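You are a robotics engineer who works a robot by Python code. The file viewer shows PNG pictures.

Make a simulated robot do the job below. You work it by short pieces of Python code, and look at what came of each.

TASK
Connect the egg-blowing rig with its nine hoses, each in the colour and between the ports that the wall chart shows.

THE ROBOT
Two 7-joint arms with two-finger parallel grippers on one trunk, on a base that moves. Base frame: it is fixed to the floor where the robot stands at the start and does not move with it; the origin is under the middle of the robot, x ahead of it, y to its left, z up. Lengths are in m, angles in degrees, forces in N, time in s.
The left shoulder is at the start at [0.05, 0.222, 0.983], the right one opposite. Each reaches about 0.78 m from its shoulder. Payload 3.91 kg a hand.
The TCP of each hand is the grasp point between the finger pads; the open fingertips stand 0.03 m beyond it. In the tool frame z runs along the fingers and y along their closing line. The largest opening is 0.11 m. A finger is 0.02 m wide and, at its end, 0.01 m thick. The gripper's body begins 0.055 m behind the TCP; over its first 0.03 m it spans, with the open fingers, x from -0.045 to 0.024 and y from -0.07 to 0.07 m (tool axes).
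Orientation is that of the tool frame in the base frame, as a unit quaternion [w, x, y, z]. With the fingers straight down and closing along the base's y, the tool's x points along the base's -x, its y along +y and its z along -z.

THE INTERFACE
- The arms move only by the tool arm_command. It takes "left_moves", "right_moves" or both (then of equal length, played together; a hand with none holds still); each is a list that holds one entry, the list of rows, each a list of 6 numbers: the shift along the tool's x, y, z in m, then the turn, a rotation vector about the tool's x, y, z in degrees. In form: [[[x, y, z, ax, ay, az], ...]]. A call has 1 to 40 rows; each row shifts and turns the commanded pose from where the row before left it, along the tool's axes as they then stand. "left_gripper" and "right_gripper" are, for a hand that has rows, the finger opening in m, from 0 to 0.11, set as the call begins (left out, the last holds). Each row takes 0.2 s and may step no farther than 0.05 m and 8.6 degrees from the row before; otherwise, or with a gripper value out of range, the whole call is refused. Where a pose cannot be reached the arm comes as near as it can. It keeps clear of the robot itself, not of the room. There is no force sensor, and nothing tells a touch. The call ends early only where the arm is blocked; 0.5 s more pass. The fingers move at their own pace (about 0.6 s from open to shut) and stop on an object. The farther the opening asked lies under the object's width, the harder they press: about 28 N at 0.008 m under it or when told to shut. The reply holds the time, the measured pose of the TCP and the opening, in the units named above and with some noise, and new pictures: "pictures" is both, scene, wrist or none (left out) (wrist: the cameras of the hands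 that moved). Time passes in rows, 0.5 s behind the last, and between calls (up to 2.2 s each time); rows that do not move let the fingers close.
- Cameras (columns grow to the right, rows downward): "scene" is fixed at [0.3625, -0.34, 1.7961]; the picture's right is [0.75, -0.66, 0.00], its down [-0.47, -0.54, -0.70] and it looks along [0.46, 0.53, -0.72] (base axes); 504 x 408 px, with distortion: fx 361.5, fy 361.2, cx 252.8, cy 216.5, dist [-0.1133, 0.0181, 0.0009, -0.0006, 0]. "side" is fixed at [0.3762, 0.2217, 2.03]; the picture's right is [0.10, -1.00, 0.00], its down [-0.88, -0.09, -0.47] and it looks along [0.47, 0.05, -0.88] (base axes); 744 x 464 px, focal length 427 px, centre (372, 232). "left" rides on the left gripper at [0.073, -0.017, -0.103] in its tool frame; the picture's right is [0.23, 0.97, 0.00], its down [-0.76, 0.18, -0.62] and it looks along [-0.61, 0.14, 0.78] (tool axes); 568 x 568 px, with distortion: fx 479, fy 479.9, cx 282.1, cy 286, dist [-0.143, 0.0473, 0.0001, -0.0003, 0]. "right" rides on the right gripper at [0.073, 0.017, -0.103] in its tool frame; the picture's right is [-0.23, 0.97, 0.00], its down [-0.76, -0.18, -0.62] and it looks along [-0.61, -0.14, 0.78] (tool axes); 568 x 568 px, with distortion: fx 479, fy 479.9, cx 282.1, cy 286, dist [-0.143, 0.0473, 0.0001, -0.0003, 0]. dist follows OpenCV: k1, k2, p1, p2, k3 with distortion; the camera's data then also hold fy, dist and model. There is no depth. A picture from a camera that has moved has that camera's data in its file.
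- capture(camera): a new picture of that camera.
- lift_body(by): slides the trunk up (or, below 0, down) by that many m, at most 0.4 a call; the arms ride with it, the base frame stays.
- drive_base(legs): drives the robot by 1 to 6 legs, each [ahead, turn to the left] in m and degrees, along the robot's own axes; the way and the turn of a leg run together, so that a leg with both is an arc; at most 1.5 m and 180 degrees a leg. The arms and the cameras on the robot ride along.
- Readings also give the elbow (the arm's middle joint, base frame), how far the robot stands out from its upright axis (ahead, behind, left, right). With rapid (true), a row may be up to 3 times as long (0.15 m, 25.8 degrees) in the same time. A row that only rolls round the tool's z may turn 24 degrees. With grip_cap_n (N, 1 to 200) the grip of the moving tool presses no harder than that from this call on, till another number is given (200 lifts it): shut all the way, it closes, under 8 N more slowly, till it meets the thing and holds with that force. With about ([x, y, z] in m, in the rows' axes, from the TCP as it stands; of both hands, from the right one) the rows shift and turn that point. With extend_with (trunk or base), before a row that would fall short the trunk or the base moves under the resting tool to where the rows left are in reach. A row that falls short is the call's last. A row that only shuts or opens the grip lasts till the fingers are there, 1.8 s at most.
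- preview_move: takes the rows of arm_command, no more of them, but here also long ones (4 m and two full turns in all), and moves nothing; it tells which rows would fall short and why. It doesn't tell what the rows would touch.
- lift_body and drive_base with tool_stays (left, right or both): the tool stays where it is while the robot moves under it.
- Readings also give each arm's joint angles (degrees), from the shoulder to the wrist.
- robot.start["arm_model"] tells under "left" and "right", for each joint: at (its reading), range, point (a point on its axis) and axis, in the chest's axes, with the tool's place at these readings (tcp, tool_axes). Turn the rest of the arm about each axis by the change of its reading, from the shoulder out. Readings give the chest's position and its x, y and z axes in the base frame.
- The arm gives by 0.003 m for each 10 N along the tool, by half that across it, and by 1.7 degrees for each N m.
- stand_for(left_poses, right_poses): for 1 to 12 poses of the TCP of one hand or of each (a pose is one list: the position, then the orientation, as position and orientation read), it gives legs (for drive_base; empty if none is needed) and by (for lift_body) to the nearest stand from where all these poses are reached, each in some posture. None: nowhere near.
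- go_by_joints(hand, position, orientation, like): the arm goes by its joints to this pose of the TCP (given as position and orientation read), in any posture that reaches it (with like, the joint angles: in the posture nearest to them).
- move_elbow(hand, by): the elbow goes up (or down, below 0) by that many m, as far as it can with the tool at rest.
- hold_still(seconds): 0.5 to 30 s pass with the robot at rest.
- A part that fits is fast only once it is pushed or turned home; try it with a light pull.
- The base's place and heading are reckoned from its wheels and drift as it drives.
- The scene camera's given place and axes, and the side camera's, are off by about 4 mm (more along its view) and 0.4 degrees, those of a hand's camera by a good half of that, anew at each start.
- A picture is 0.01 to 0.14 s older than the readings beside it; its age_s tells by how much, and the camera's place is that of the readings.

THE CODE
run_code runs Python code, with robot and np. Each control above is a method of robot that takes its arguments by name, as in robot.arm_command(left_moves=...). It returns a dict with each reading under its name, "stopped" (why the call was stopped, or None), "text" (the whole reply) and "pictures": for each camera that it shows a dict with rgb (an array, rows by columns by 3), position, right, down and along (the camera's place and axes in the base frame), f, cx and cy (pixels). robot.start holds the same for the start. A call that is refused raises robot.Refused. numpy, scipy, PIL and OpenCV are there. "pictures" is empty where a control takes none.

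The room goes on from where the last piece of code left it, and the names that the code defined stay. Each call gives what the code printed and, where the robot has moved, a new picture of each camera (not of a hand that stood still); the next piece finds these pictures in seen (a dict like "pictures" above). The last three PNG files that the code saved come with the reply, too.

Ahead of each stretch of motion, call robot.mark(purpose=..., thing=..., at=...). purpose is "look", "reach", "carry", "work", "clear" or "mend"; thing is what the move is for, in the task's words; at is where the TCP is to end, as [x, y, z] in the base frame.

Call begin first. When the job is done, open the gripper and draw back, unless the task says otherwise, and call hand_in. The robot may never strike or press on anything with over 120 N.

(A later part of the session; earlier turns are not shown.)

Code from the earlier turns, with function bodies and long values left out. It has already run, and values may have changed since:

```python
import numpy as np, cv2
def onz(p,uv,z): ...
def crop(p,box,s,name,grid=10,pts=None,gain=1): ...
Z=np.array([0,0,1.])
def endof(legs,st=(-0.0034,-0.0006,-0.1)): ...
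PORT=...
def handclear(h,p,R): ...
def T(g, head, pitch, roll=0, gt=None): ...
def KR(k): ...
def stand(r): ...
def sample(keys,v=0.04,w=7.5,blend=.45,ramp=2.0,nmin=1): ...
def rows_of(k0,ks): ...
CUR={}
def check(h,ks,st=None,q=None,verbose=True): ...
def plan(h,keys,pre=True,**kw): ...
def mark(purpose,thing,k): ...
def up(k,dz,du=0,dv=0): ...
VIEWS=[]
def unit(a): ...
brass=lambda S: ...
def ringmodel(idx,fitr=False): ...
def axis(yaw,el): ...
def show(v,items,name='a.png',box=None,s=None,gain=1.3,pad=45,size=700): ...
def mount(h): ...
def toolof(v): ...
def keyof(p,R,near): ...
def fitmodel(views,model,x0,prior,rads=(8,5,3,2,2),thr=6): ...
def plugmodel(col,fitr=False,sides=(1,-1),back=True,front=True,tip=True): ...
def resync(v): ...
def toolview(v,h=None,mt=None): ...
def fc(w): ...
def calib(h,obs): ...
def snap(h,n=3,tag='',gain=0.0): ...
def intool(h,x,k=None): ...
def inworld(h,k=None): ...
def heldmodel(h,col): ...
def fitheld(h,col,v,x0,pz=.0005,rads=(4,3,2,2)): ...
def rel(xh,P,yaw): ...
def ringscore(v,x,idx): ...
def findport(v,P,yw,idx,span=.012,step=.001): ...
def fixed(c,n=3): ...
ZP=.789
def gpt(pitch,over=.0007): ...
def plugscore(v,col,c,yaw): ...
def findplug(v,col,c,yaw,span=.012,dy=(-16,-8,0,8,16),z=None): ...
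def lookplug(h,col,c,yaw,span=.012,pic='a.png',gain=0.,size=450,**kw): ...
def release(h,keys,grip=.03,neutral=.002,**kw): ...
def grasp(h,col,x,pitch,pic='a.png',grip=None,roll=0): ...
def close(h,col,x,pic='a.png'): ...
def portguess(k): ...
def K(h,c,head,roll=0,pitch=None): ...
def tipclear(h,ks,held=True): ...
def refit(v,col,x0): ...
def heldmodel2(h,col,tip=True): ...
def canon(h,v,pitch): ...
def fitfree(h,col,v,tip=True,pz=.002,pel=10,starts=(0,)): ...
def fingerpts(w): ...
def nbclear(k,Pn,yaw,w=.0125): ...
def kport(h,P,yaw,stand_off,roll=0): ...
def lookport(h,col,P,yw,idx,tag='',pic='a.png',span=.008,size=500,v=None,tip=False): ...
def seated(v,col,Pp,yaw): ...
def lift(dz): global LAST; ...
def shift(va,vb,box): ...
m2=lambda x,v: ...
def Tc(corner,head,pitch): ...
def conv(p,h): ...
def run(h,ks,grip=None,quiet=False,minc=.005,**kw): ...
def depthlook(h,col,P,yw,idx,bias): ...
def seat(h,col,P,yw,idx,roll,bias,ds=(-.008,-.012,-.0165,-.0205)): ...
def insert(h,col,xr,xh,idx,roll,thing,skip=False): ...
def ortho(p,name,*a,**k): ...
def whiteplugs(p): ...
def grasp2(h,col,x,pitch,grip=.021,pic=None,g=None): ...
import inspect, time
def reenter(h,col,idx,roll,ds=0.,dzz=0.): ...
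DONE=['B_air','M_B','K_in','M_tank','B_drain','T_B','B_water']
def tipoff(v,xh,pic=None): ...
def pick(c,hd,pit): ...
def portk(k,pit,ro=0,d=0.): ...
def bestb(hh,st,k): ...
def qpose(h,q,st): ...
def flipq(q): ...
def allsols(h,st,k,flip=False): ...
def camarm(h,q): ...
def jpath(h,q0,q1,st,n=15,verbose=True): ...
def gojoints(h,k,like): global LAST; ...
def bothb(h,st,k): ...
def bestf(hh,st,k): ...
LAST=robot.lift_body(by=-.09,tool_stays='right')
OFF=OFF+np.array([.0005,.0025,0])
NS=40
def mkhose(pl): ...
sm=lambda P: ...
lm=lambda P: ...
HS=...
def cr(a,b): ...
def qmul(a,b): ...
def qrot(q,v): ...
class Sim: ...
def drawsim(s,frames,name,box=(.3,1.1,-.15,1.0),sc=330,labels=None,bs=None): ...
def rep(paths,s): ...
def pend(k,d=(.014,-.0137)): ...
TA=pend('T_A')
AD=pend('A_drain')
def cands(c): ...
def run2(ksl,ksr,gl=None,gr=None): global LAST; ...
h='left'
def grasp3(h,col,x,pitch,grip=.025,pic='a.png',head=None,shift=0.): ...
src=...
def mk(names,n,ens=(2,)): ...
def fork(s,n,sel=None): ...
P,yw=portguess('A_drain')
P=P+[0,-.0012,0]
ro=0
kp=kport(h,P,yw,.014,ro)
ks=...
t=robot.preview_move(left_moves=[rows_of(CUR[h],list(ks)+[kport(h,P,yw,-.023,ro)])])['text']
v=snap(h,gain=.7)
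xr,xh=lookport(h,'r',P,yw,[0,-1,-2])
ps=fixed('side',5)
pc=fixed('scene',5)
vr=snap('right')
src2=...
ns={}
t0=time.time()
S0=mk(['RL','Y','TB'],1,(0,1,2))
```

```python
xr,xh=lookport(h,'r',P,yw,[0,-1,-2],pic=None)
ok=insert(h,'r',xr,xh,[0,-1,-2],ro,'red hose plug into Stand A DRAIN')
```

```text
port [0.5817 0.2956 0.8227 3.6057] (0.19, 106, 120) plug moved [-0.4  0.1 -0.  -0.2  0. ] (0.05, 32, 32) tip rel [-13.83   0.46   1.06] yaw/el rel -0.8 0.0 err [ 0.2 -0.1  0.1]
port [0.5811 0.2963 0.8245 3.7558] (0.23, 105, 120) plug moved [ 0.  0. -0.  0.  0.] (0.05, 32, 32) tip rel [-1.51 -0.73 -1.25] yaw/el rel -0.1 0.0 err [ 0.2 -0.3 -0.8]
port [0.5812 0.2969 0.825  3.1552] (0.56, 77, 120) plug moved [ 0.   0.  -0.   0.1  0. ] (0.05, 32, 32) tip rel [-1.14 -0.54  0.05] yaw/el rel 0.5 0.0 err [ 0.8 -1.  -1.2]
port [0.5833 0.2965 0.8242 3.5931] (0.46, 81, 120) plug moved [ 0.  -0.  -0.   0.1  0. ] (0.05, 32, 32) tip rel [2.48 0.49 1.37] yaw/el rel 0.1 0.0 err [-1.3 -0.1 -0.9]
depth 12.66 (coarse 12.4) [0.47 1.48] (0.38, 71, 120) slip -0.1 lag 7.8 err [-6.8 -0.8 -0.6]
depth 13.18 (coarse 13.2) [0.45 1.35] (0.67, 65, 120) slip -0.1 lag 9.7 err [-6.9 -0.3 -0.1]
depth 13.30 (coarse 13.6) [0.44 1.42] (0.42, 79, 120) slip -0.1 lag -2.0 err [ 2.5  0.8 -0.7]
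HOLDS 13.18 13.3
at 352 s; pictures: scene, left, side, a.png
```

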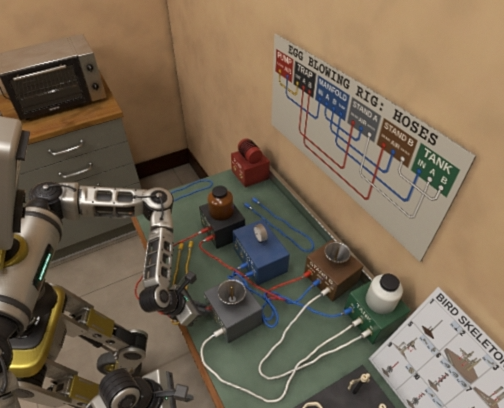

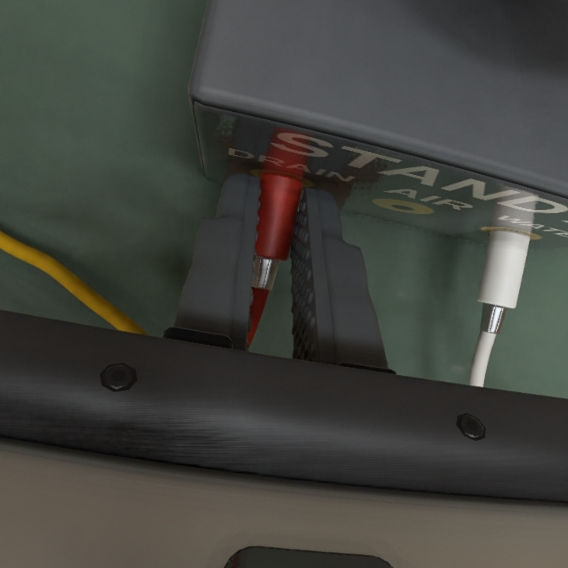

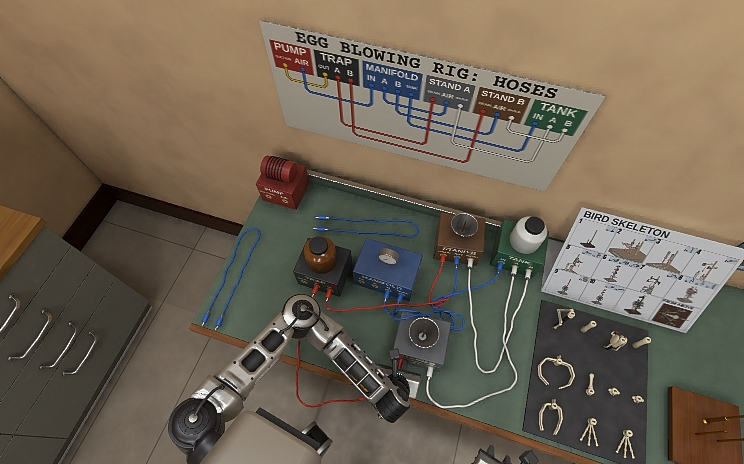

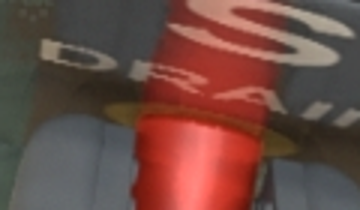

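```python
DONE.append('A_drain'); print(LAST['left_joint angles'])
st=stand(LAST)
IT={'y2_40':T([.638,.592,ZP],62,40),'y1_40':T([.60,.60,ZP],62,40),'y1_52':T([.60,.60,ZP],62,52),'Tout':portk('T_out',40,0,.028),'Ps40':portk('P_suc',40,0,-.008),'Ps52':portk('P_suc',52,0,-.008),'bL2':pick((.534,.844),190,36),'bL1':pick((.5315,.888),190,36),'M_A':portk('M_A',36),'A_a':portk('A_air',36,0,.028)}
for d in (0,.05,.09):
    for z in (1.05,1.13,1.22):
        s4=endof([[d,0]],st[:3])+(z,); print(d,z,' '.join('%s %3.0f'%(n,bestb('left',s4,k)[0]) for n,k in IT.items()))
for n in ('y2_40','y1_52'): print(n,bothb('left',st,IT[n]),bothb('right',st,IT[n]))
print('Tout right',bothb('right',st,IT['Tout']))
```

```text
[76.8, 11.9, -101.3, 100.6, -136.2, 98.3, 121.9]
0 1.05 y2_40   9 y1_40   8 y1_52   3 Tout   9 Ps40  21 Ps52  42 bL2  14 bL1   7 M_A  36 A_a  23
0 1.13 y2_40  12 y1_40   8 y1_52   3 Tout   7 Ps40  -9 Ps52  27 bL2  11 bL1   3 M_A  28 A_a  23
0 1.22 y2_40  18 y1_40  14 y1_52   7 Tout  -9 Ps40  -9 Ps52  -9 bL2   5 bL1  -9 M_A  20 A_a  22
0.05 1.05 y2_40   7 y1_40   4 y1_52  -9 Tout  -9 Ps40  46 Ps52  57 bL2  12 bL1   5 M_A  31 A_a  22
0.05 1.13 y2_40   8 y1_40   5 y1_52  -9 Tout   1 Ps40  37 Ps52  48 bL2  10 bL1   2 M_A  23 A_a  20
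0.05 1.22 y2_40  14 y1_40  10 y1_52   3 Tout  -9 Ps40  -9 Ps52  20 bL2   3 bL1  -9 M_A  14 A_a  21
0.09 1.05 y2_40   4 y1_40  -9 y1_52   2 Tout  -9 Ps40  58 Ps52  56 bL2  11 bL1   2 M_A  21 A_a  19
0.09 1.13 y2_40   5 y1_40   1 y1_52   4 Tout  -9 Ps40  51 Ps52  58 bL2   9 bL1   1 M_A  20 A_a  17
0.09 1.22 y2_40  11 y1_40   7 y1_52   4 Tout  -9 Ps40  32 Ps52  39 bL2   1 bL1  -9 M_A  10 A_a  19
y2_40 [(array([  75.,   48., -106.,  107., -127.,  103.,  154.]), 12), (array([  78.,   48., -111.,  107.,   55., -101.,  -25.]), 14)] [None, None]
y1_52 [(array([  77.,   41., -117.,  110., -126.,  112.,  167.]), 3), (array([  -0.,  -11.,   -4.,  110.,  -65., -101., -108.]), 12)] [None, None]
Tout right [None, None]
at 352 s; pictures: none, as the robot has not moved
```

```python
for hd_,pit_ in ((62,34),(52,34),(52,38),(45,36)):
    print(hd_,pit_,[(nm,z,round(float(bestb('left',st[:3]+(z,),T(c_,hd_,pit_))[0]))) for nm,c_ in (('y2',[.638,.592,ZP]),('y1',[.60,.60,ZP])) for z in (1.05,1.13)])
print([(pit_,z,round(float(bestb('left',st[:3]+(z,),portk('P_suc',pit_,0,-.008))[0]))) for pit_ in (36,38,40,43) for z in (1.0,1.05)])
kv=np.r_[.59,.545,.895,48,34,0]
ks=release(h,[np.r_[.52,.33,.905,5,33,0],np.r_[.56,.45,.905,25,32,0],kv],v=.03,w=6); tipclear(h,ks[4:],False)
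t=robot.preview_move(left_moves=[rows_of(CUR[h],ks)])['text']; print(t)
```

```text
62 34 [('y2', 1.05, 11), ('y2', 1.13, 15), ('y1', 1.05, 9), ('y1', 1.13, 12)]
52 34 [('y2', 1.05, 13), ('y2', 1.13, 17), ('y1', 1.05, 10), ('y1', 1.13, 14)]
52 38 [('y2', 1.05, 11), ('y2', 1.13, 15), ('y1', 1.05, 8), ('y1', 1.13, 11)]
45 36 [('y2', 1.05, 13), ('y2', 1.13, 18), ('y1', 1.05, 10), ('y1', 1.13, 15)]
[(36, 1.0, -9), (36, 1.05, -9), (38, 1.0, 17), (38, 1.05, -9), (40, 1.0, 25), (40, 1.05, 21), (43, 1.0, 32), (43, 1.05, 29)]
rows 15 hand (np.float64(0.038), 'A:body', 0) arm 0.123 margin 14 bad [] q [  96.   49. -115.  126. -115.  101.  152.]
fingers/plug (0.029, 'A', 0)
every row is in reach
at 352 s; pictures: scene, side
```

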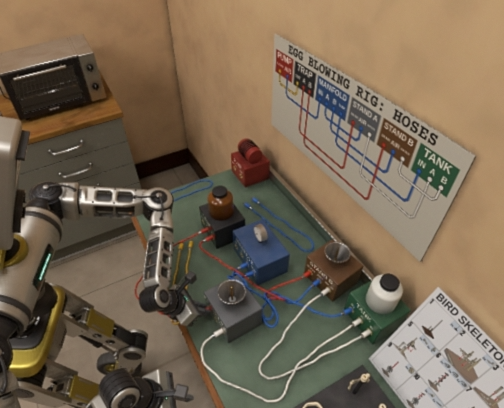

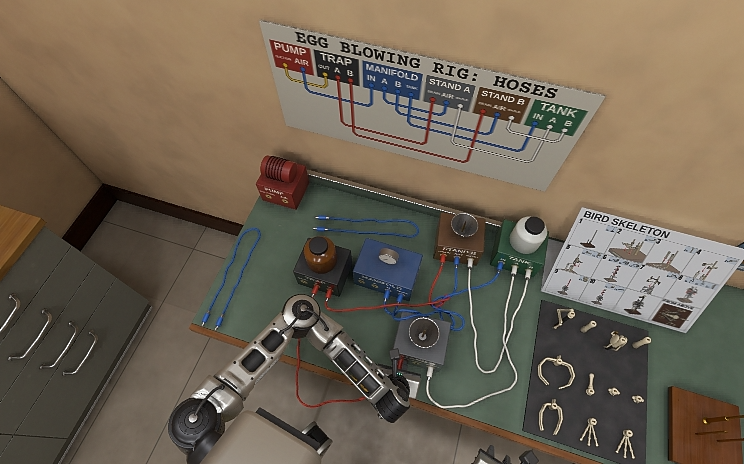

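```python
mark('reach','plug of the yellow hose',T([.60,.60,ZP],55,38))
r=run(h,ks,grip=.026)
v=snap(h,gain=.7); ortho(v,'a.png',u0=.5,u1=.75,v0=.45,v1=.72,s=3200,z=.789,step=.025)
ps=fixed('side',2); ortho(ps,'b.png',u0=.33,u1=.75,v0=.15,v1=.72,s=1900,z=.789)
pc=fixed('scene',2); ortho(pc,'c.png',u0=.33,u1=.75,v0=.15,v1=.72,s=1900,z=.789)
```

```text
t=355.2 err mm [ 0.8 -0.2 -1.8] deg [-0.05  0.03 -0.16] w=0.0258 q=[91.1, 51.0, -108.6, 125.7, -117.0, 104.7, 149.6] zc=1.1308 stop=None
at 355 s; pictures: scene, left, side, a.png, b.png, c.png
```

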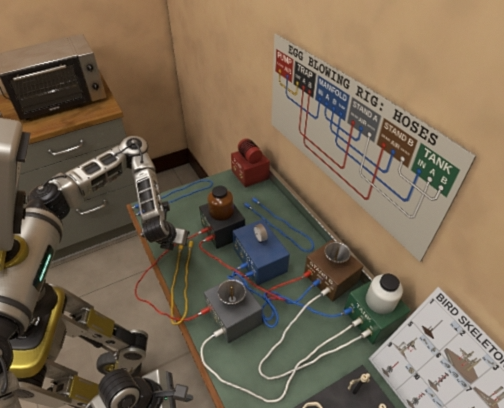

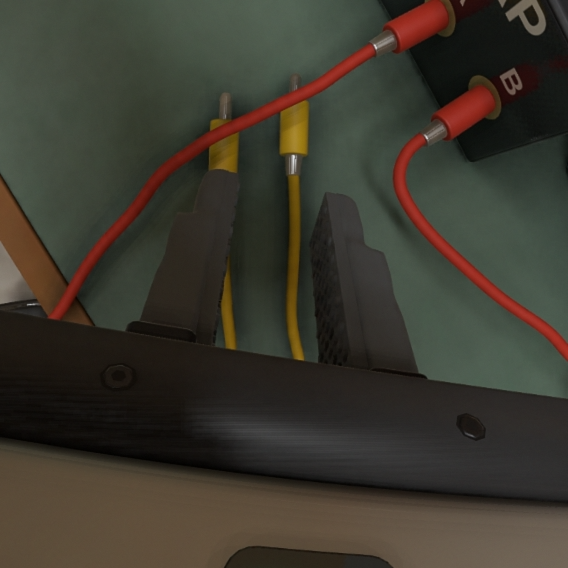

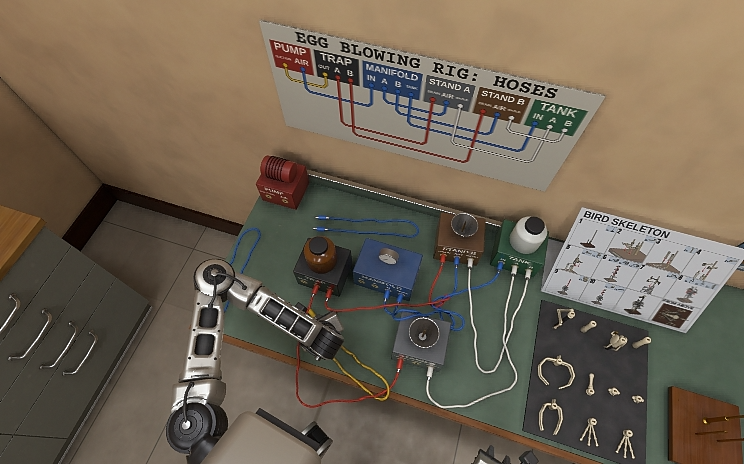

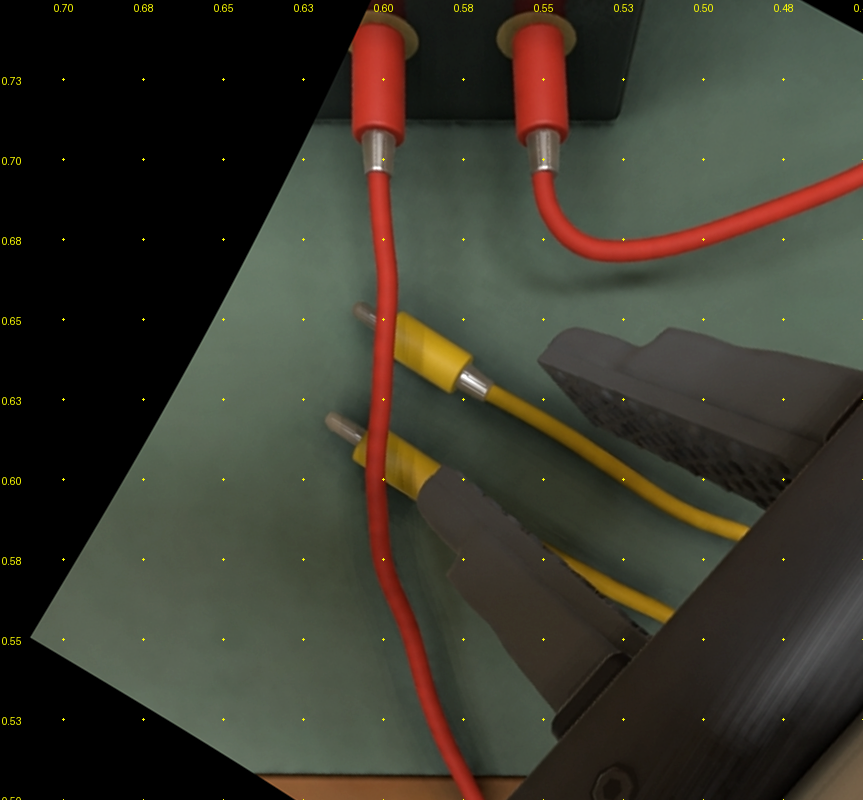

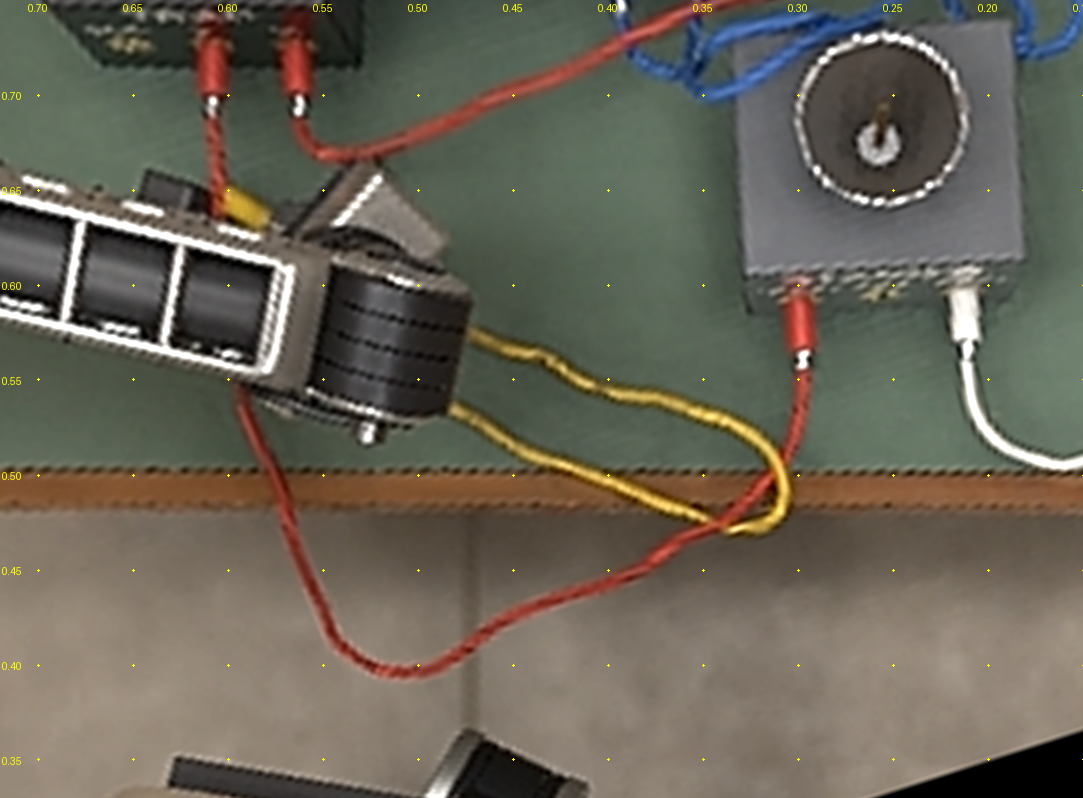

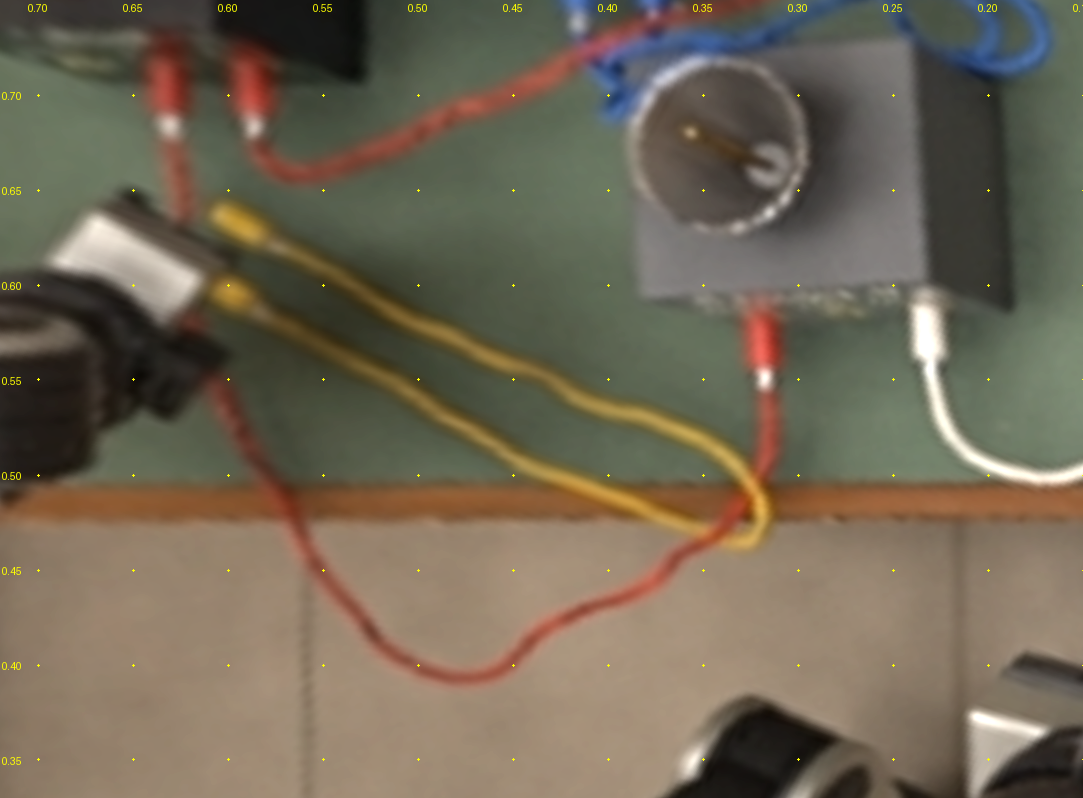

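```python
t0=time.time(); Sim.muh=1.0
S0=mk(['RL','Y','TB'],1,(0,1)); Yx=S0.x[:,:,1].copy(); Yq=S0.q[:,:,1].copy(); S0.x[0,:,1]+=1.0
S0.carry(0,1,[(.582,.636,.82,-150),(.578,.612,.832,-90),(.625,.592,.832,-28)]+TA,3,.2)
S0.carry(0,0,[(.545,.665,.82,-138),(.597,.57,.842,-92),(.585,.45,.842,-70),(.522,.335,.832,-22),(.528,.298,.826,0)]+AD,4,1.)
def place(s,hI,name,ang,anchor_idx,anchor):
    X=HS[name].copy(); a=np.radians(ang); X[:,:2]=(X[:,:2]-X[anchor_idx,:2])@np.array([[np.cos(a),np.sin(a)],[-np.sin(a),np.cos(a)]])+anchor; X[:,2]=.7825+s.rad
    d=np.diff(X,axis=0); th=np.unwrap(np.arctan2(d[:,1],d[:,0])); s.x[:,:,hI]=X.T[:,None]; s.q[:,:,hI]=np.stack([np.cos(th/2),0*th,0*th,np.sin(th/2)])[:,None]; s.v[:,:,hI]=0; s.w[:,:,hI]=0
place(S0,1,'Y',52,-2,[.627,.565])
i=np.arange(NS+3); S0.x[2,:,1]+=.036*np.clip((i-19)/3,0,1)*np.clip((34-i)/9,0,1)
S0.hist=[S0.x.copy()]; S0.run(.8); print(np.round(S0.plug(1,0),3),np.round(S0.plug(1,1),3))
drawsim(S0,[0,1],'a.png',box=(.3,1.0,.15,1.0),sc=380); print(time.time()-t0)
```

```text
[[ 0.606  0.604  0.788 65.741  0.   ]
 [ 0.607  0.605  0.788 63.932  0.   ]] [[ 0.637  0.588  0.788 67.895  0.   ]
 [ 0.638  0.587  0.788 65.799  0.   ]]
10.859426736831665
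at 355 s; pictures: a.png
```

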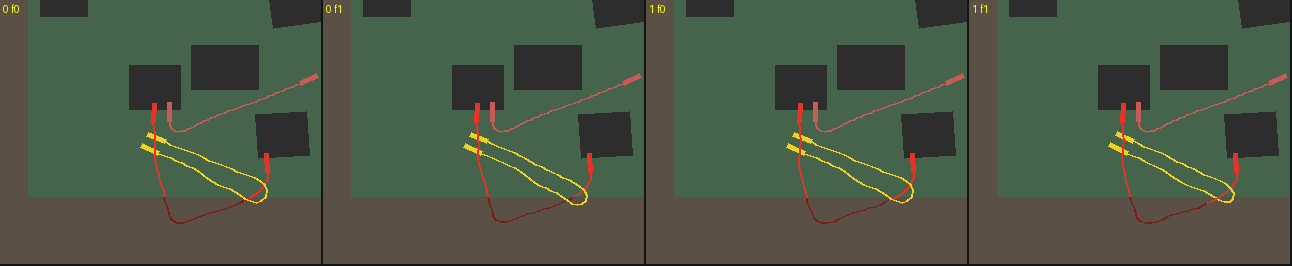

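```python
t0=time.time()
TO=pend('T_out'); PORT['P_suc'][:2]=[.952,.865]; PS=pend('P_suc')
lift0=[(.625,.558,.795,60),(.615,.545,.835,58)]
PY={'Tout':lift0+[(.625,.60,.845,40),(.65,.635,.835,8)]+TO,'Psuc':lift0+[(.635,.64,.85,55),(.70,.75,.85,45),(.84,.85,.84,12)]+PS}
R_={}
for muh,nm in ((.4,'a.png'),(1.5,'b.png')):
    S1=fork(S0,2); S1.muh=muh; S1.carry(1,1,rep(list(PY.values()),S1),4,.8); print(muh,np.round(S1.plug(1,0),2)); R_[muh]=S1
    drawsim(S1,[0],nm,box=(.3,1.0,.15,1.0),sc=380,labels=rep(list(PY),S1))
print(time.time()-t0)
```

```text
0.4 [[   0.64    0.65    0.79   28.84    0.  ]
 [   0.61    0.62    0.79   67.26    0.  ]
 [   0.59    0.83    0.79   77.45    0.  ]
 [   0.44    0.5     0.75 -126.57  -25.41]]
1.5 [[   0.63    0.64    0.79   30.07    0.  ]
 [   0.61    0.62    0.79   66.98    0.  ]
 [   0.6     0.85    0.79   77.72    0.  ]
 [   0.44    0.46    0.75 -125.15  -25.8 ]]
19.01465606689453
at 355 s; pictures: a.png, b.png
```

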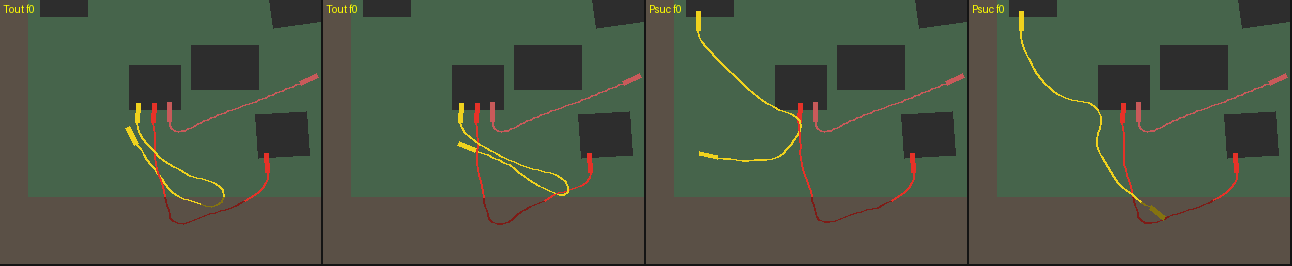

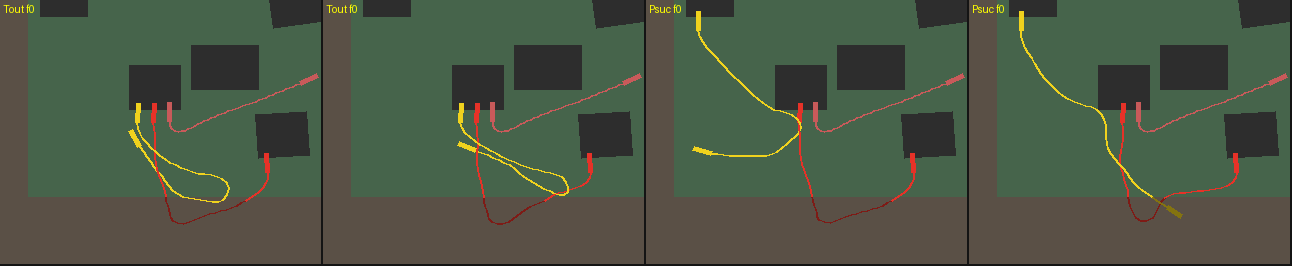

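```python
src3=src2.replace("(s.pr[on]-dist[on])*60","(s.pr[on]-dist[on])*220"); ns={}; exec(src3,globals(),ns); Sim.run=ns['run']
def crossings(s,b,h1,h2):
    A=s.x[:,b,h1].T; Bq=s.x[:,b,h2].T; out=[]
    for i in range(NS+2):
        for j in range(NS+2):
            M=np.array([A[i+1,:2]-A[i,:2],Bq[j,:2]-Bq[j+1,:2]]).T
            if abs(np.linalg.det(M))<1e-9: continue
            t=np.linalg.solve(M,Bq[j,:2]-A[i,:2])
            if (t>=0).all() and (t<1).all(): out.append((i,j,'over' if A[i,2]+t[0]*(A[i+1,2]-A[i,2])>Bq[j,2]+t[1]*(Bq[j+1,2]-Bq[j,2]) else 'under'))
    return out
print([crossings(S0,b,1,0) for b in range(2)])
t0=time.time()
place(S0,1,'Y',52,-2,[.627,.565]); S0.x[2,:,1]+=.040*np.clip((i-17.5)/2.5,0,1)*np.clip((36-i)/9,0,1); S0.run(.8); print([crossings(S0,b,1,0) for b in range(2)])
PY={'direct':lift0+[(.625,.60,.845,40),(.65,.635,.835,8)]+TO,
    'over6':lift0+[(.635,.61,.845,60),(.66,.69,.84,50),(.655,.645,.83,8)]+TO,
    'over12':lift0+[(.635,.61,.845,60),(.675,.75,.84,60),(.655,.66,.835,15)]+TO,
    'near12':lift0+[(.60,.61,.845,75),(.60,.75,.84,85),(.64,.66,.835,20)]+TO}
S1=fork(S0,len(PY)); S1.muh=1.2; S1.carry(1,1,rep(list(PY.values()),S1),4.5,.8); print(np.round(S1.plug(1,0),2)); print([crossings(S1,b,1,0) for b in range(S1.B)])
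drawsim(S1,[0],'a.png',box=(.35,.85,.2,.9),sc=480,labels=rep(list(PY),S1)); print(time.time()-t0)
```

```text
[[(0, 36, 'under'), (17, 8, 'over'), (23, 4, 'over'), (41, 38, 'under')], [(0, 36, 'under'), (17, 7, 'under'), (23, 4, 'over'), (41, 38, 'under')]]
[[(0, 36, 'under'), (17, 7, 'over'), (23, 4, 'over'), (41, 38, 'under')], [(0, 35, 'under'), (17, 8, 'over'), (23, 4, 'over'), (41, 38, 'under')]]
[[ 0.63  0.64  0.79 32.21  0.  ]
 [ 0.63  0.63  0.79 39.36  0.  ]
 [ 0.63  0.64  0.79 37.63  0.  ]
 [ 0.63  0.64  0.79 42.96  0.  ]
 [ 0.63  0.67  0.79 40.55  0.  ]
 [ 0.63  0.67  0.79 46.39  0.  ]
 [ 0.63  0.65  0.79 33.95  0.  ]
 [ 0.64  0.65  0.79 34.34  0.  ]]
[[(5, 33, 'under'), (35, 36, 'over')], [(3, 35, 'under'), (35, 36, 'over')], [(4, 34, 'under'), (35, 36, 'over')], [(3, 35, 'under'), (35, 36, 'over')], [(6, 33, 'under'), (35, 36, 'over')], [(5, 33, 'under'), (35, 36, 'over')], [(6, 32, 'under'), (35, 35, 'over')], [(5, 33, 'under'), (35, 36, 'over')]]
7.723994255065918
at 355 s; pictures: a.png
```

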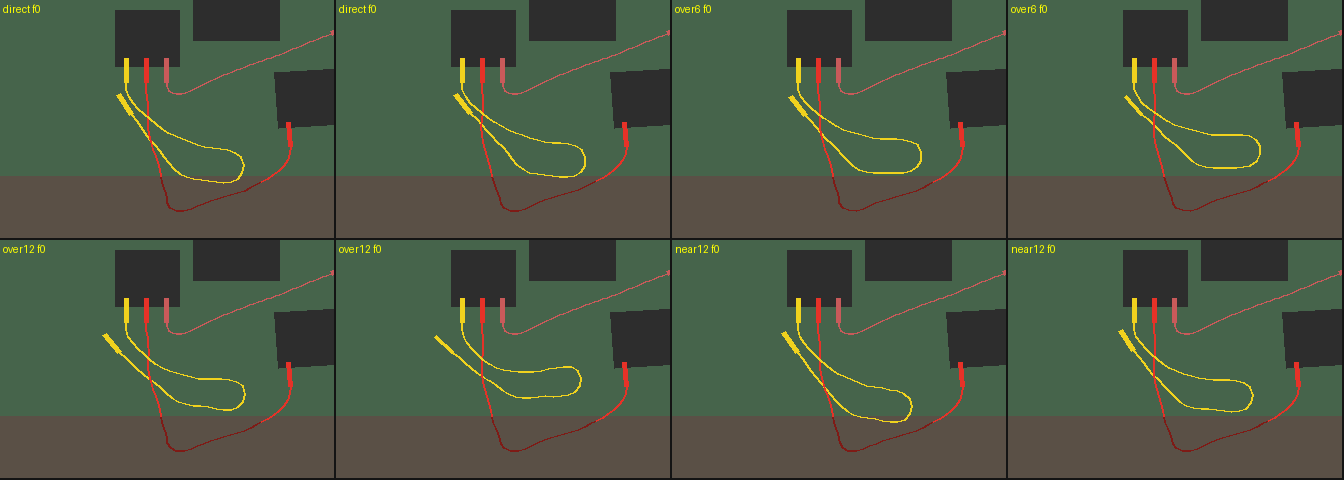

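```python
t0=time.time()
place(S0,1,'Y',50,-2,[.627,.565]); S0.x[2,:,1]+=.042*np.clip((i-18.5)/3,0,1)*np.clip((36-i)/9,0,1)
S0.x[2,:,0]=np.where((i>=4)&(i<=10),np.maximum(S0.x[2,:,0],.797),S0.x[2,:,0]); print([crossings(S0,b,1,0) for b in range(2)]); S0.run(.8); print([crossings(S0,b,1,0) for b in range(2)])
S1=fork(S0,len(PY)); S1.muh=1.2; S1.carry(1,1,rep(list(PY.values()),S1),4.5,.8); print(np.round(S1.plug(1,0),2)); print([[c[2] for c in crossings(S1,b,1,0)] for b in range(S1.B)])
S2=fork(S1,1); S2.carry(1,0,[[(p[0]+.005,p[1]+.01,.80,p[3]),(p[0]+.02,p[1]+.07,.83,55),(.74,.80,.85,35),(.85,.855,.84,10)]+PS for p in S1.plug(1,0)],4.5,.8); S2.hist=[S1.hist[0]]+S2.hist; print([[c[2] for c in crossings(S2,b,1,0)] for b in range(S1.B)])
drawsim(S2,[0,1],'a.png',box=(.35,1.0,.2,.92),sc=440,labels=rep(list(PY),S1)); print(time.time()-t0)
```

```text
[[(0, 36, 'under'), (17, 8, 'under'), (23, 3, 'over'), (41, 38, 'under')], [(0, 36, 'under'), (16, 8, 'under'), (23, 3, 'over'), (41, 38, 'under')]]
[[(1, 35, 'under'), (18, 7, 'under'), (22, 4, 'over'), (41, 38, 'under')], [(0, 35, 'under'), (18, 7, 'under'), (22, 4, 'over'), (41, 38, 'under')]]
[[ 0.62  0.63  0.79 54.96  0.  ]
 [ 0.61  0.62  0.79 67.99  0.  ]
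 [ 0.62  0.63  0.79 55.65  0.  ]
 [ 0.61  0.62  0.79 66.63  0.  ]
 [ 0.63  0.64  0.79 46.35  0.  ]
 [ 0.63  0.61  0.79 70.39  0.  ]
 [ 0.63  0.64  0.79 50.2   0.  ]
 [ 0.62  0.63  0.79 77.69  0.  ]]
[['under', 'under', 'over', 'over'], ['under', 'under', 'over', 'over'], ['under', 'under', 'over', 'over'], ['under', 'under', 'over', 'over'], ['under', 'under', 'over', 'over'], ['under', 'under', 'over', 'over'], ['under', 'under', 'over', 'over'], ['under', 'under', 'over', 'over']]
[[], [], [], [], ['under', 'under', 'over', 'over'], [], ['under', 'under', 'over', 'over'], []]
21.976972341537476
at 355 s; pictures: a.png
```

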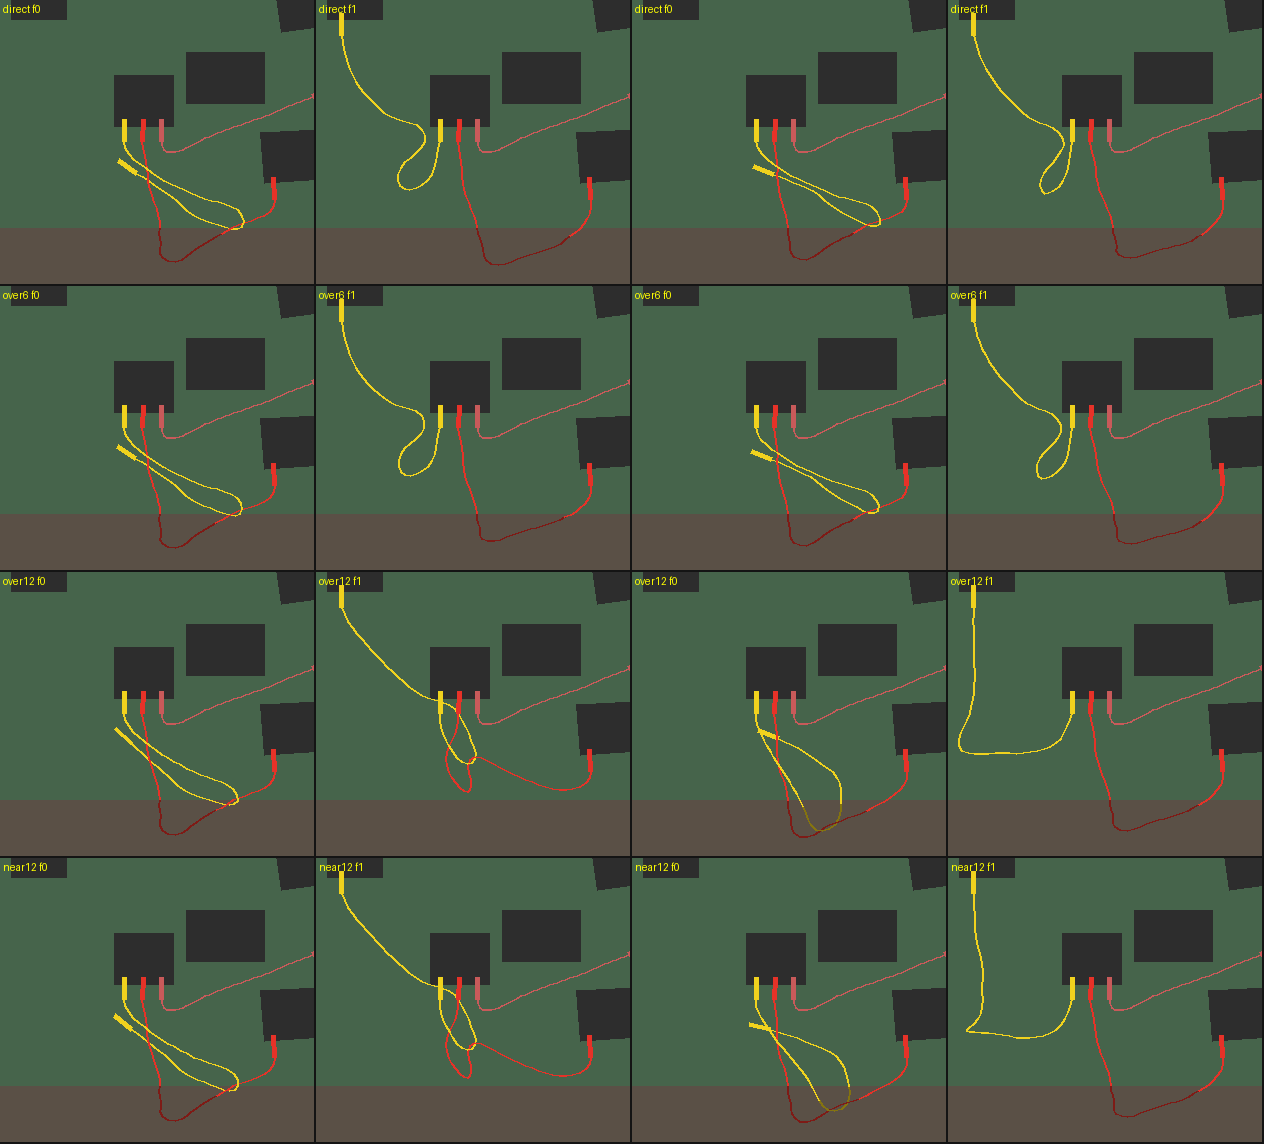

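```python
x=lookplug(h,'y',[.640,.585],60,span=.006)
pit=37; g=T([x[0],x[1],ZP],x[3],pit); zt=KR(g)[:,2]; pre=g.copy(); pre[:3]-=zt*.035
k1=g.copy(); k1[:3]-=zt*.06
ks=plan(h,[k1,pre],v=.02,w=4)
P,yw=portguess('T_out'); kpp=portk('T_out',pit,0,.028)
test=sample([pre,g,k1,T([.625,.60,.845],40,pit),T([.655,.635,.835],8,pit),kpp,portk('T_out',pit,0,-.008)],v=.04,w=8); q=check(h,np.vstack([ks,test]))
t=robot.preview_move(left_moves=[rows_of(CUR[h],np.vstack([ks,test]))])['text']; print(t)
```

```text
plug [ 0.6403  0.5873  0.7887 57.0208] r 6.71 (0.04, 38, 52) above corner -74.6 err [-0.  -0.  -0.5 -0.  -0.  -0. ]
rows 6 hand (np.float64(0.056), 'T:body', 5) arm 0.121 margin 11 bad [] q [  85.   47. -113.  113. -121.  101.  154.]
preview: every row is in reach
rows 18 hand (np.float64(0.027), 'T:body', 17) arm 0.096 margin 11 bad [] q [  74.   83. -102.  120. -146.   58.   85.]
every row is in reach
at 355 s; pictures: scene, side, a.png
```

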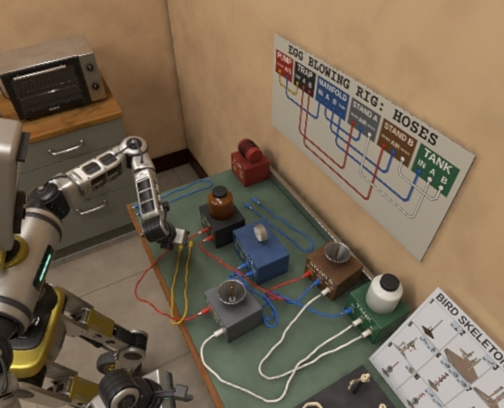

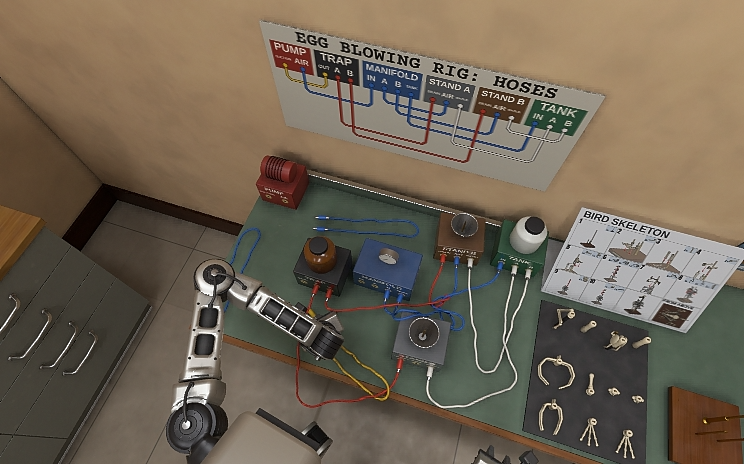

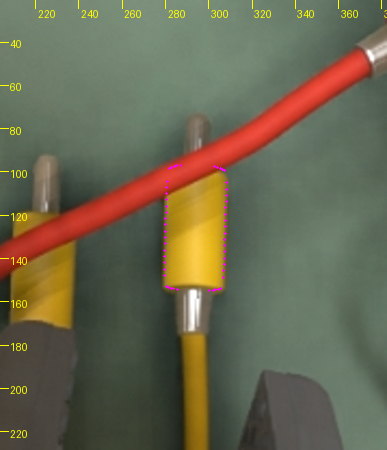

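```python
mark('reach','inner plug of the yellow hose',g)
r=run(h,ks,grip=.023)
x=lookplug(h,'y',x[:3],x[3],span=.004,dy=(0,),gain=.7,pic='b.png')
g=T([x[0],x[1],np.clip(x[2],ZP-.0008,ZP+.001)],x[3],pit)
ks=sample([CUR[h],up(g,.008)-np.r_[axis(x[3],0)*.005,0,0,0],g],v=.014,w=4,blend=.3); r=run(h,ks)
x=lookplug(h,'y',x[:3],x[3],span=.004,dy=(0,),z=x[2])
```

```text
t=356.8 err mm [-1.4 -0.8  1.1] deg [ 0.17  0.05 -0.04] w=0.0228 q=[84.2, 47.5, -111.1, 113.1, -121.1, 101.7, 153.4] zc=1.1308 stop=None
plug [ 0.6403  0.5878  0.7843 57.2707] r 6.92 (0.04, 42, 52) above corner -25.3 err [-1.5 -0.5  1.  -0.1  0.1  0.1]
t=358.1 err mm [ 1.6 -0.2 -0.6] deg [0.22 0.17 0.13] w=0.0229 q=[81.1, 49.1, -112.9, 109.1, -125.0, 96.8, 151.3] zc=1.1308 stop=None
plug [ 0.6383  0.5867  0.7889 57.211 ] r 6.79 (0.04, 47, 52) above corner 8.7 err [ 1.5 -0.3 -0.3  0.1  0.1  0.2]
at 358 s; pictures: scene, left, side, b.png, a.png
```

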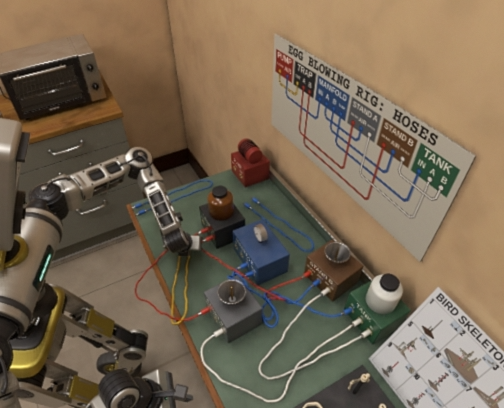

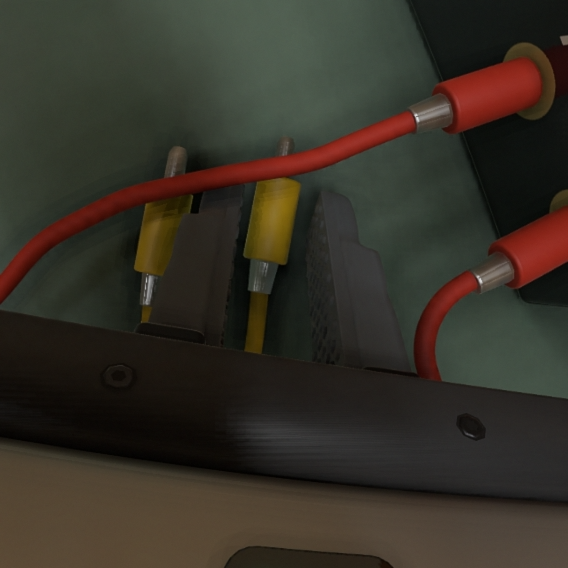

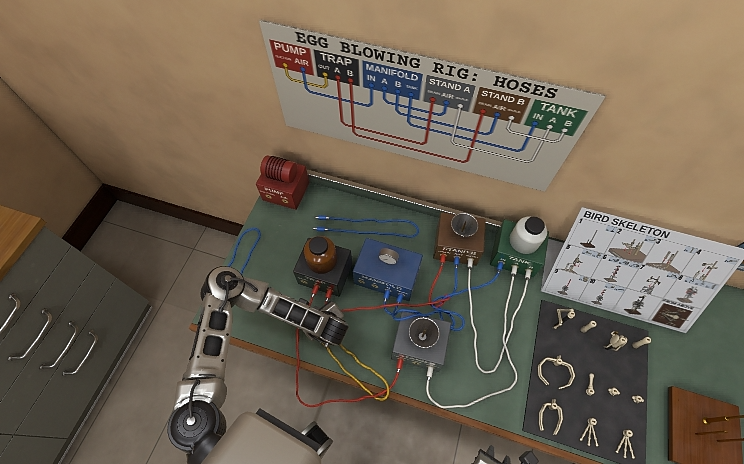

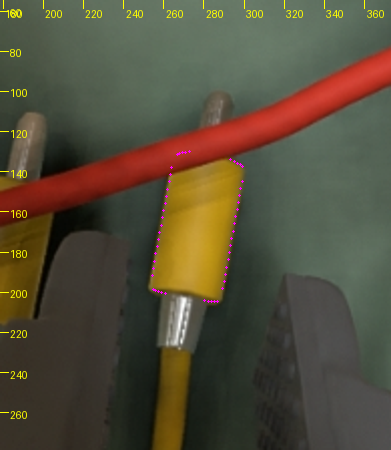

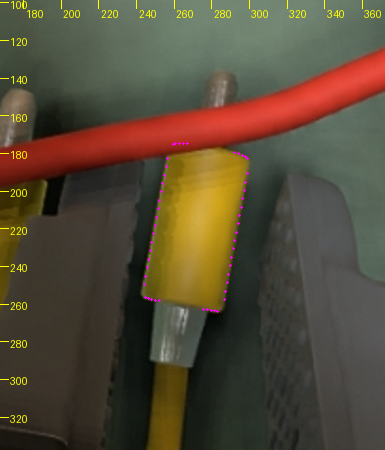

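```python
corner=CUR[h][:3]+KR(CUR[h])@[-.01,0,.03]; a_=axis(CUR[h][3],0); ahead=(x[:3]-corner)@a_; print(ahead,(x[:3]-corner)@np.cross(Z,a_))
k=CUR[h].copy(); k[:3]+=a_*(ahead-.0062)+Z*.0007
run(h,[k],quiet=True)
x=lookplug(h,'y',x[:3],x[3],span=.004,dy=(0,),z=x[2],pic=None)
close(h,'y',x,'a.png')
```

```text
0.003998068823149335 0.0010345275017123183
plug [ 0.6372  0.5849  0.7896 57.1531] r 6.78 (0.02, 47, 52) above corner 8.7 err [ 2.4  1.1 -0.9  0.2  0.1  0.1]
t=359.4 err mm [ 2.4  1.2 -0.7] deg [0.1  0.08 0.2 ] w=0.0127 q=[81.1, 49.0, -112.8, 109.2, -125.0, 96.9, 151.5] zc=1.1308 stop=None
held (array([-0.001 , -0.0004,  0.026 ]), array([0.7991, 0.0011, 0.6011])) (0.19, 26, 32) [ 0.1  0.8 -0.1 -0.1  0. ]
at 359 s; pictures: scene, left, side, a.png
```

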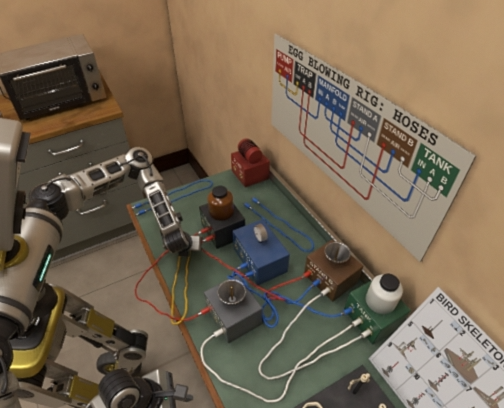

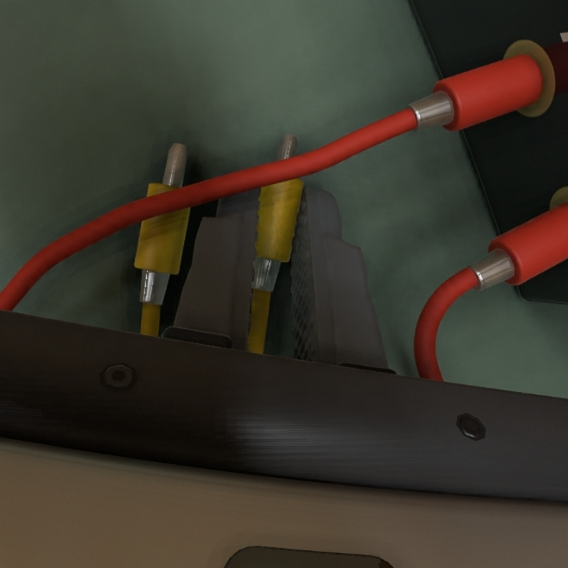

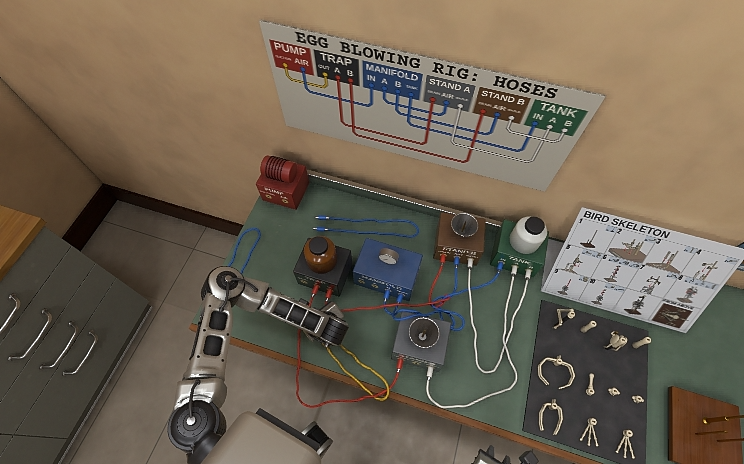

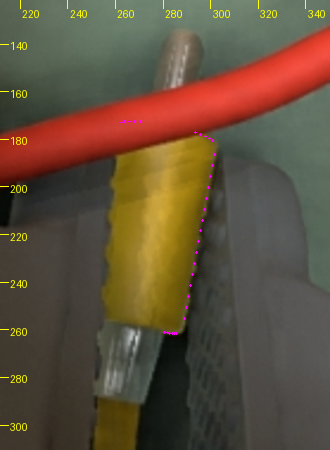

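```python
P,yw=portguess('T_out'); ro=0; kp=kport(h,P,yw,.014,ro); x0=inworld(h)
keys=[K(h,x0[:3]-axis(57,0)*.022+Z*.008,57),K(h,x0[:3]-axis(57,0)*.038+Z*.05,55),K(h,[.630,.600,.848],36),K(h,[.655,.636,.840],6),kp]
ks=plan(h,keys,v=.02,w=5.5); tipclear(h,ks)
t=robot.preview_move(left_moves=[rows_of(CUR[h],list(ks)+[kport(h,P,yw,-.023,ro)])])['text']; assert t.startswith('every'),t
mark('carry','yellow hose plug to trap OUT',kp)
r=run(h,ks)
v=snap(h,gain=.7); print(v['err'])
xr,xh=lookport(h,'y',P,yw,[0,-1,-2]); print(tipoff(VIEWS[-1],xh))
print(fitfree(h,'y',VIEWS[-1],False,pz=.003,pel=.3)[:3])
```

```text
rows 16 hand (np.float64(0.045), 'T:body', 0) arm 0.112 margin 11 bad [] q [  72.   86. -101.  127. -151.   61.   89.]
preview: every row is in reach
fingers/plug (0.011, 'T', 15)
t=363.0 err mm [ 1.3  1.3 -1.6] deg [-0.07 -0.25  0.13] w=0.0127 q=[90.9, 84.6, -122.4, 126.1, -151.6, 59.0, 91.7] zc=1.1326 stop=None
[ 0.0013  0.0015 -0.0018  0.1248  0.2566 -0.1205]
port [ 0.715   0.6368  0.8229 -0.7386] (0.33, 94, 120) plug moved [ 0.   0.  -0.   0.5  0. ] (0.07, 32, 32) tip rel [-13.14   1.31  -0.6 ] yaw/el rel 0.7 0.2 err [ 0.4  0.4 -0.5]
(array([-0.24,  2.84]), np.float64(0.06))
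((array([-0.0011, -0.0004,  0.0263]), array([ 0.7992, -0.0059,  0.6011])), array([ 0.1, -0. , -0.4,  0.4,  0. ]), (0.07, 32, 32))
at 365 s; pictures: scene, left, side, a.png
```

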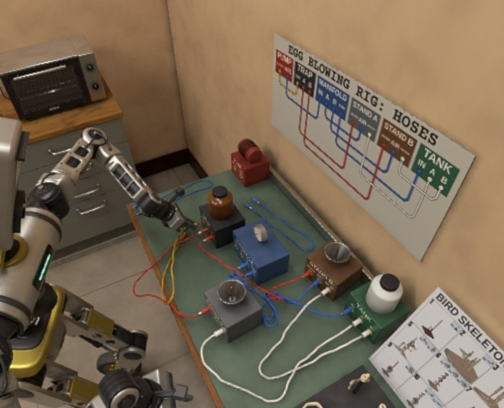

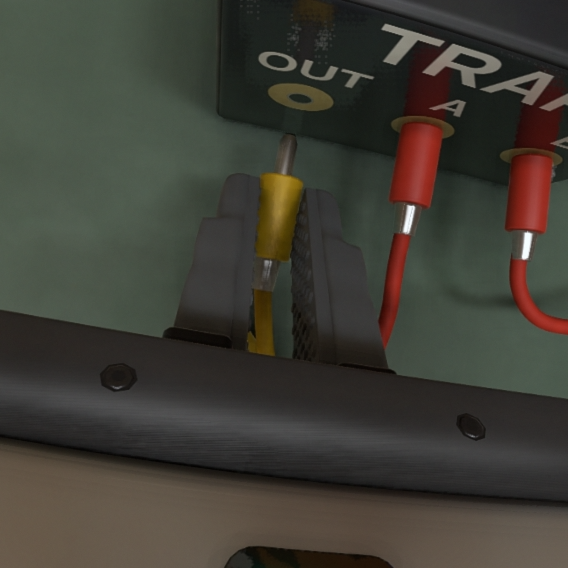

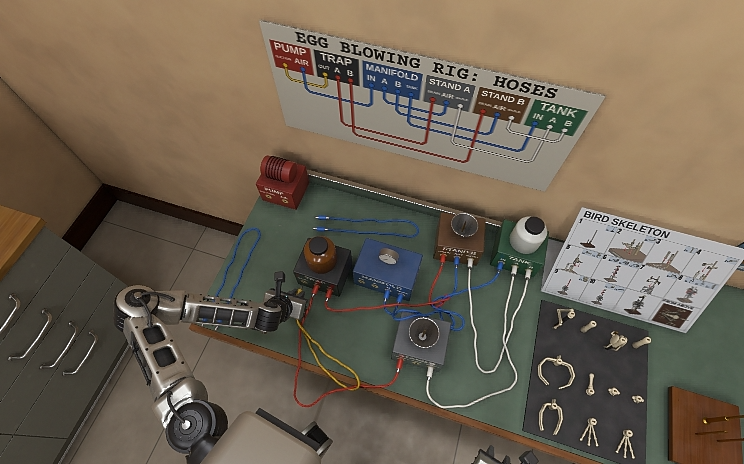

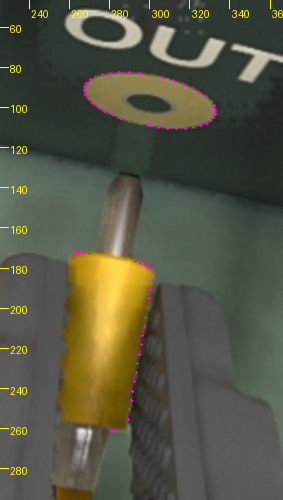

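```python
ortho(seen['side'],'a.png',u0=.33,u1=.75,v0=.25,v1=.8,s=1900,z=.789)
pc=fixed('scene',3); ortho(pc,'b.png',u0=.33,u1=.75,v0=.25,v1=.8,s=1900,z=.789)
v=VIEWS[-1]; crop(v,(215,250,335,370),7,'c.png',gain=2); print(onz(v,np.array([252,340.]),.795))
```

```text
[0.6327 0.6357 0.795 ]
at 369 s; pictures: a.png, b.png, c.png
```

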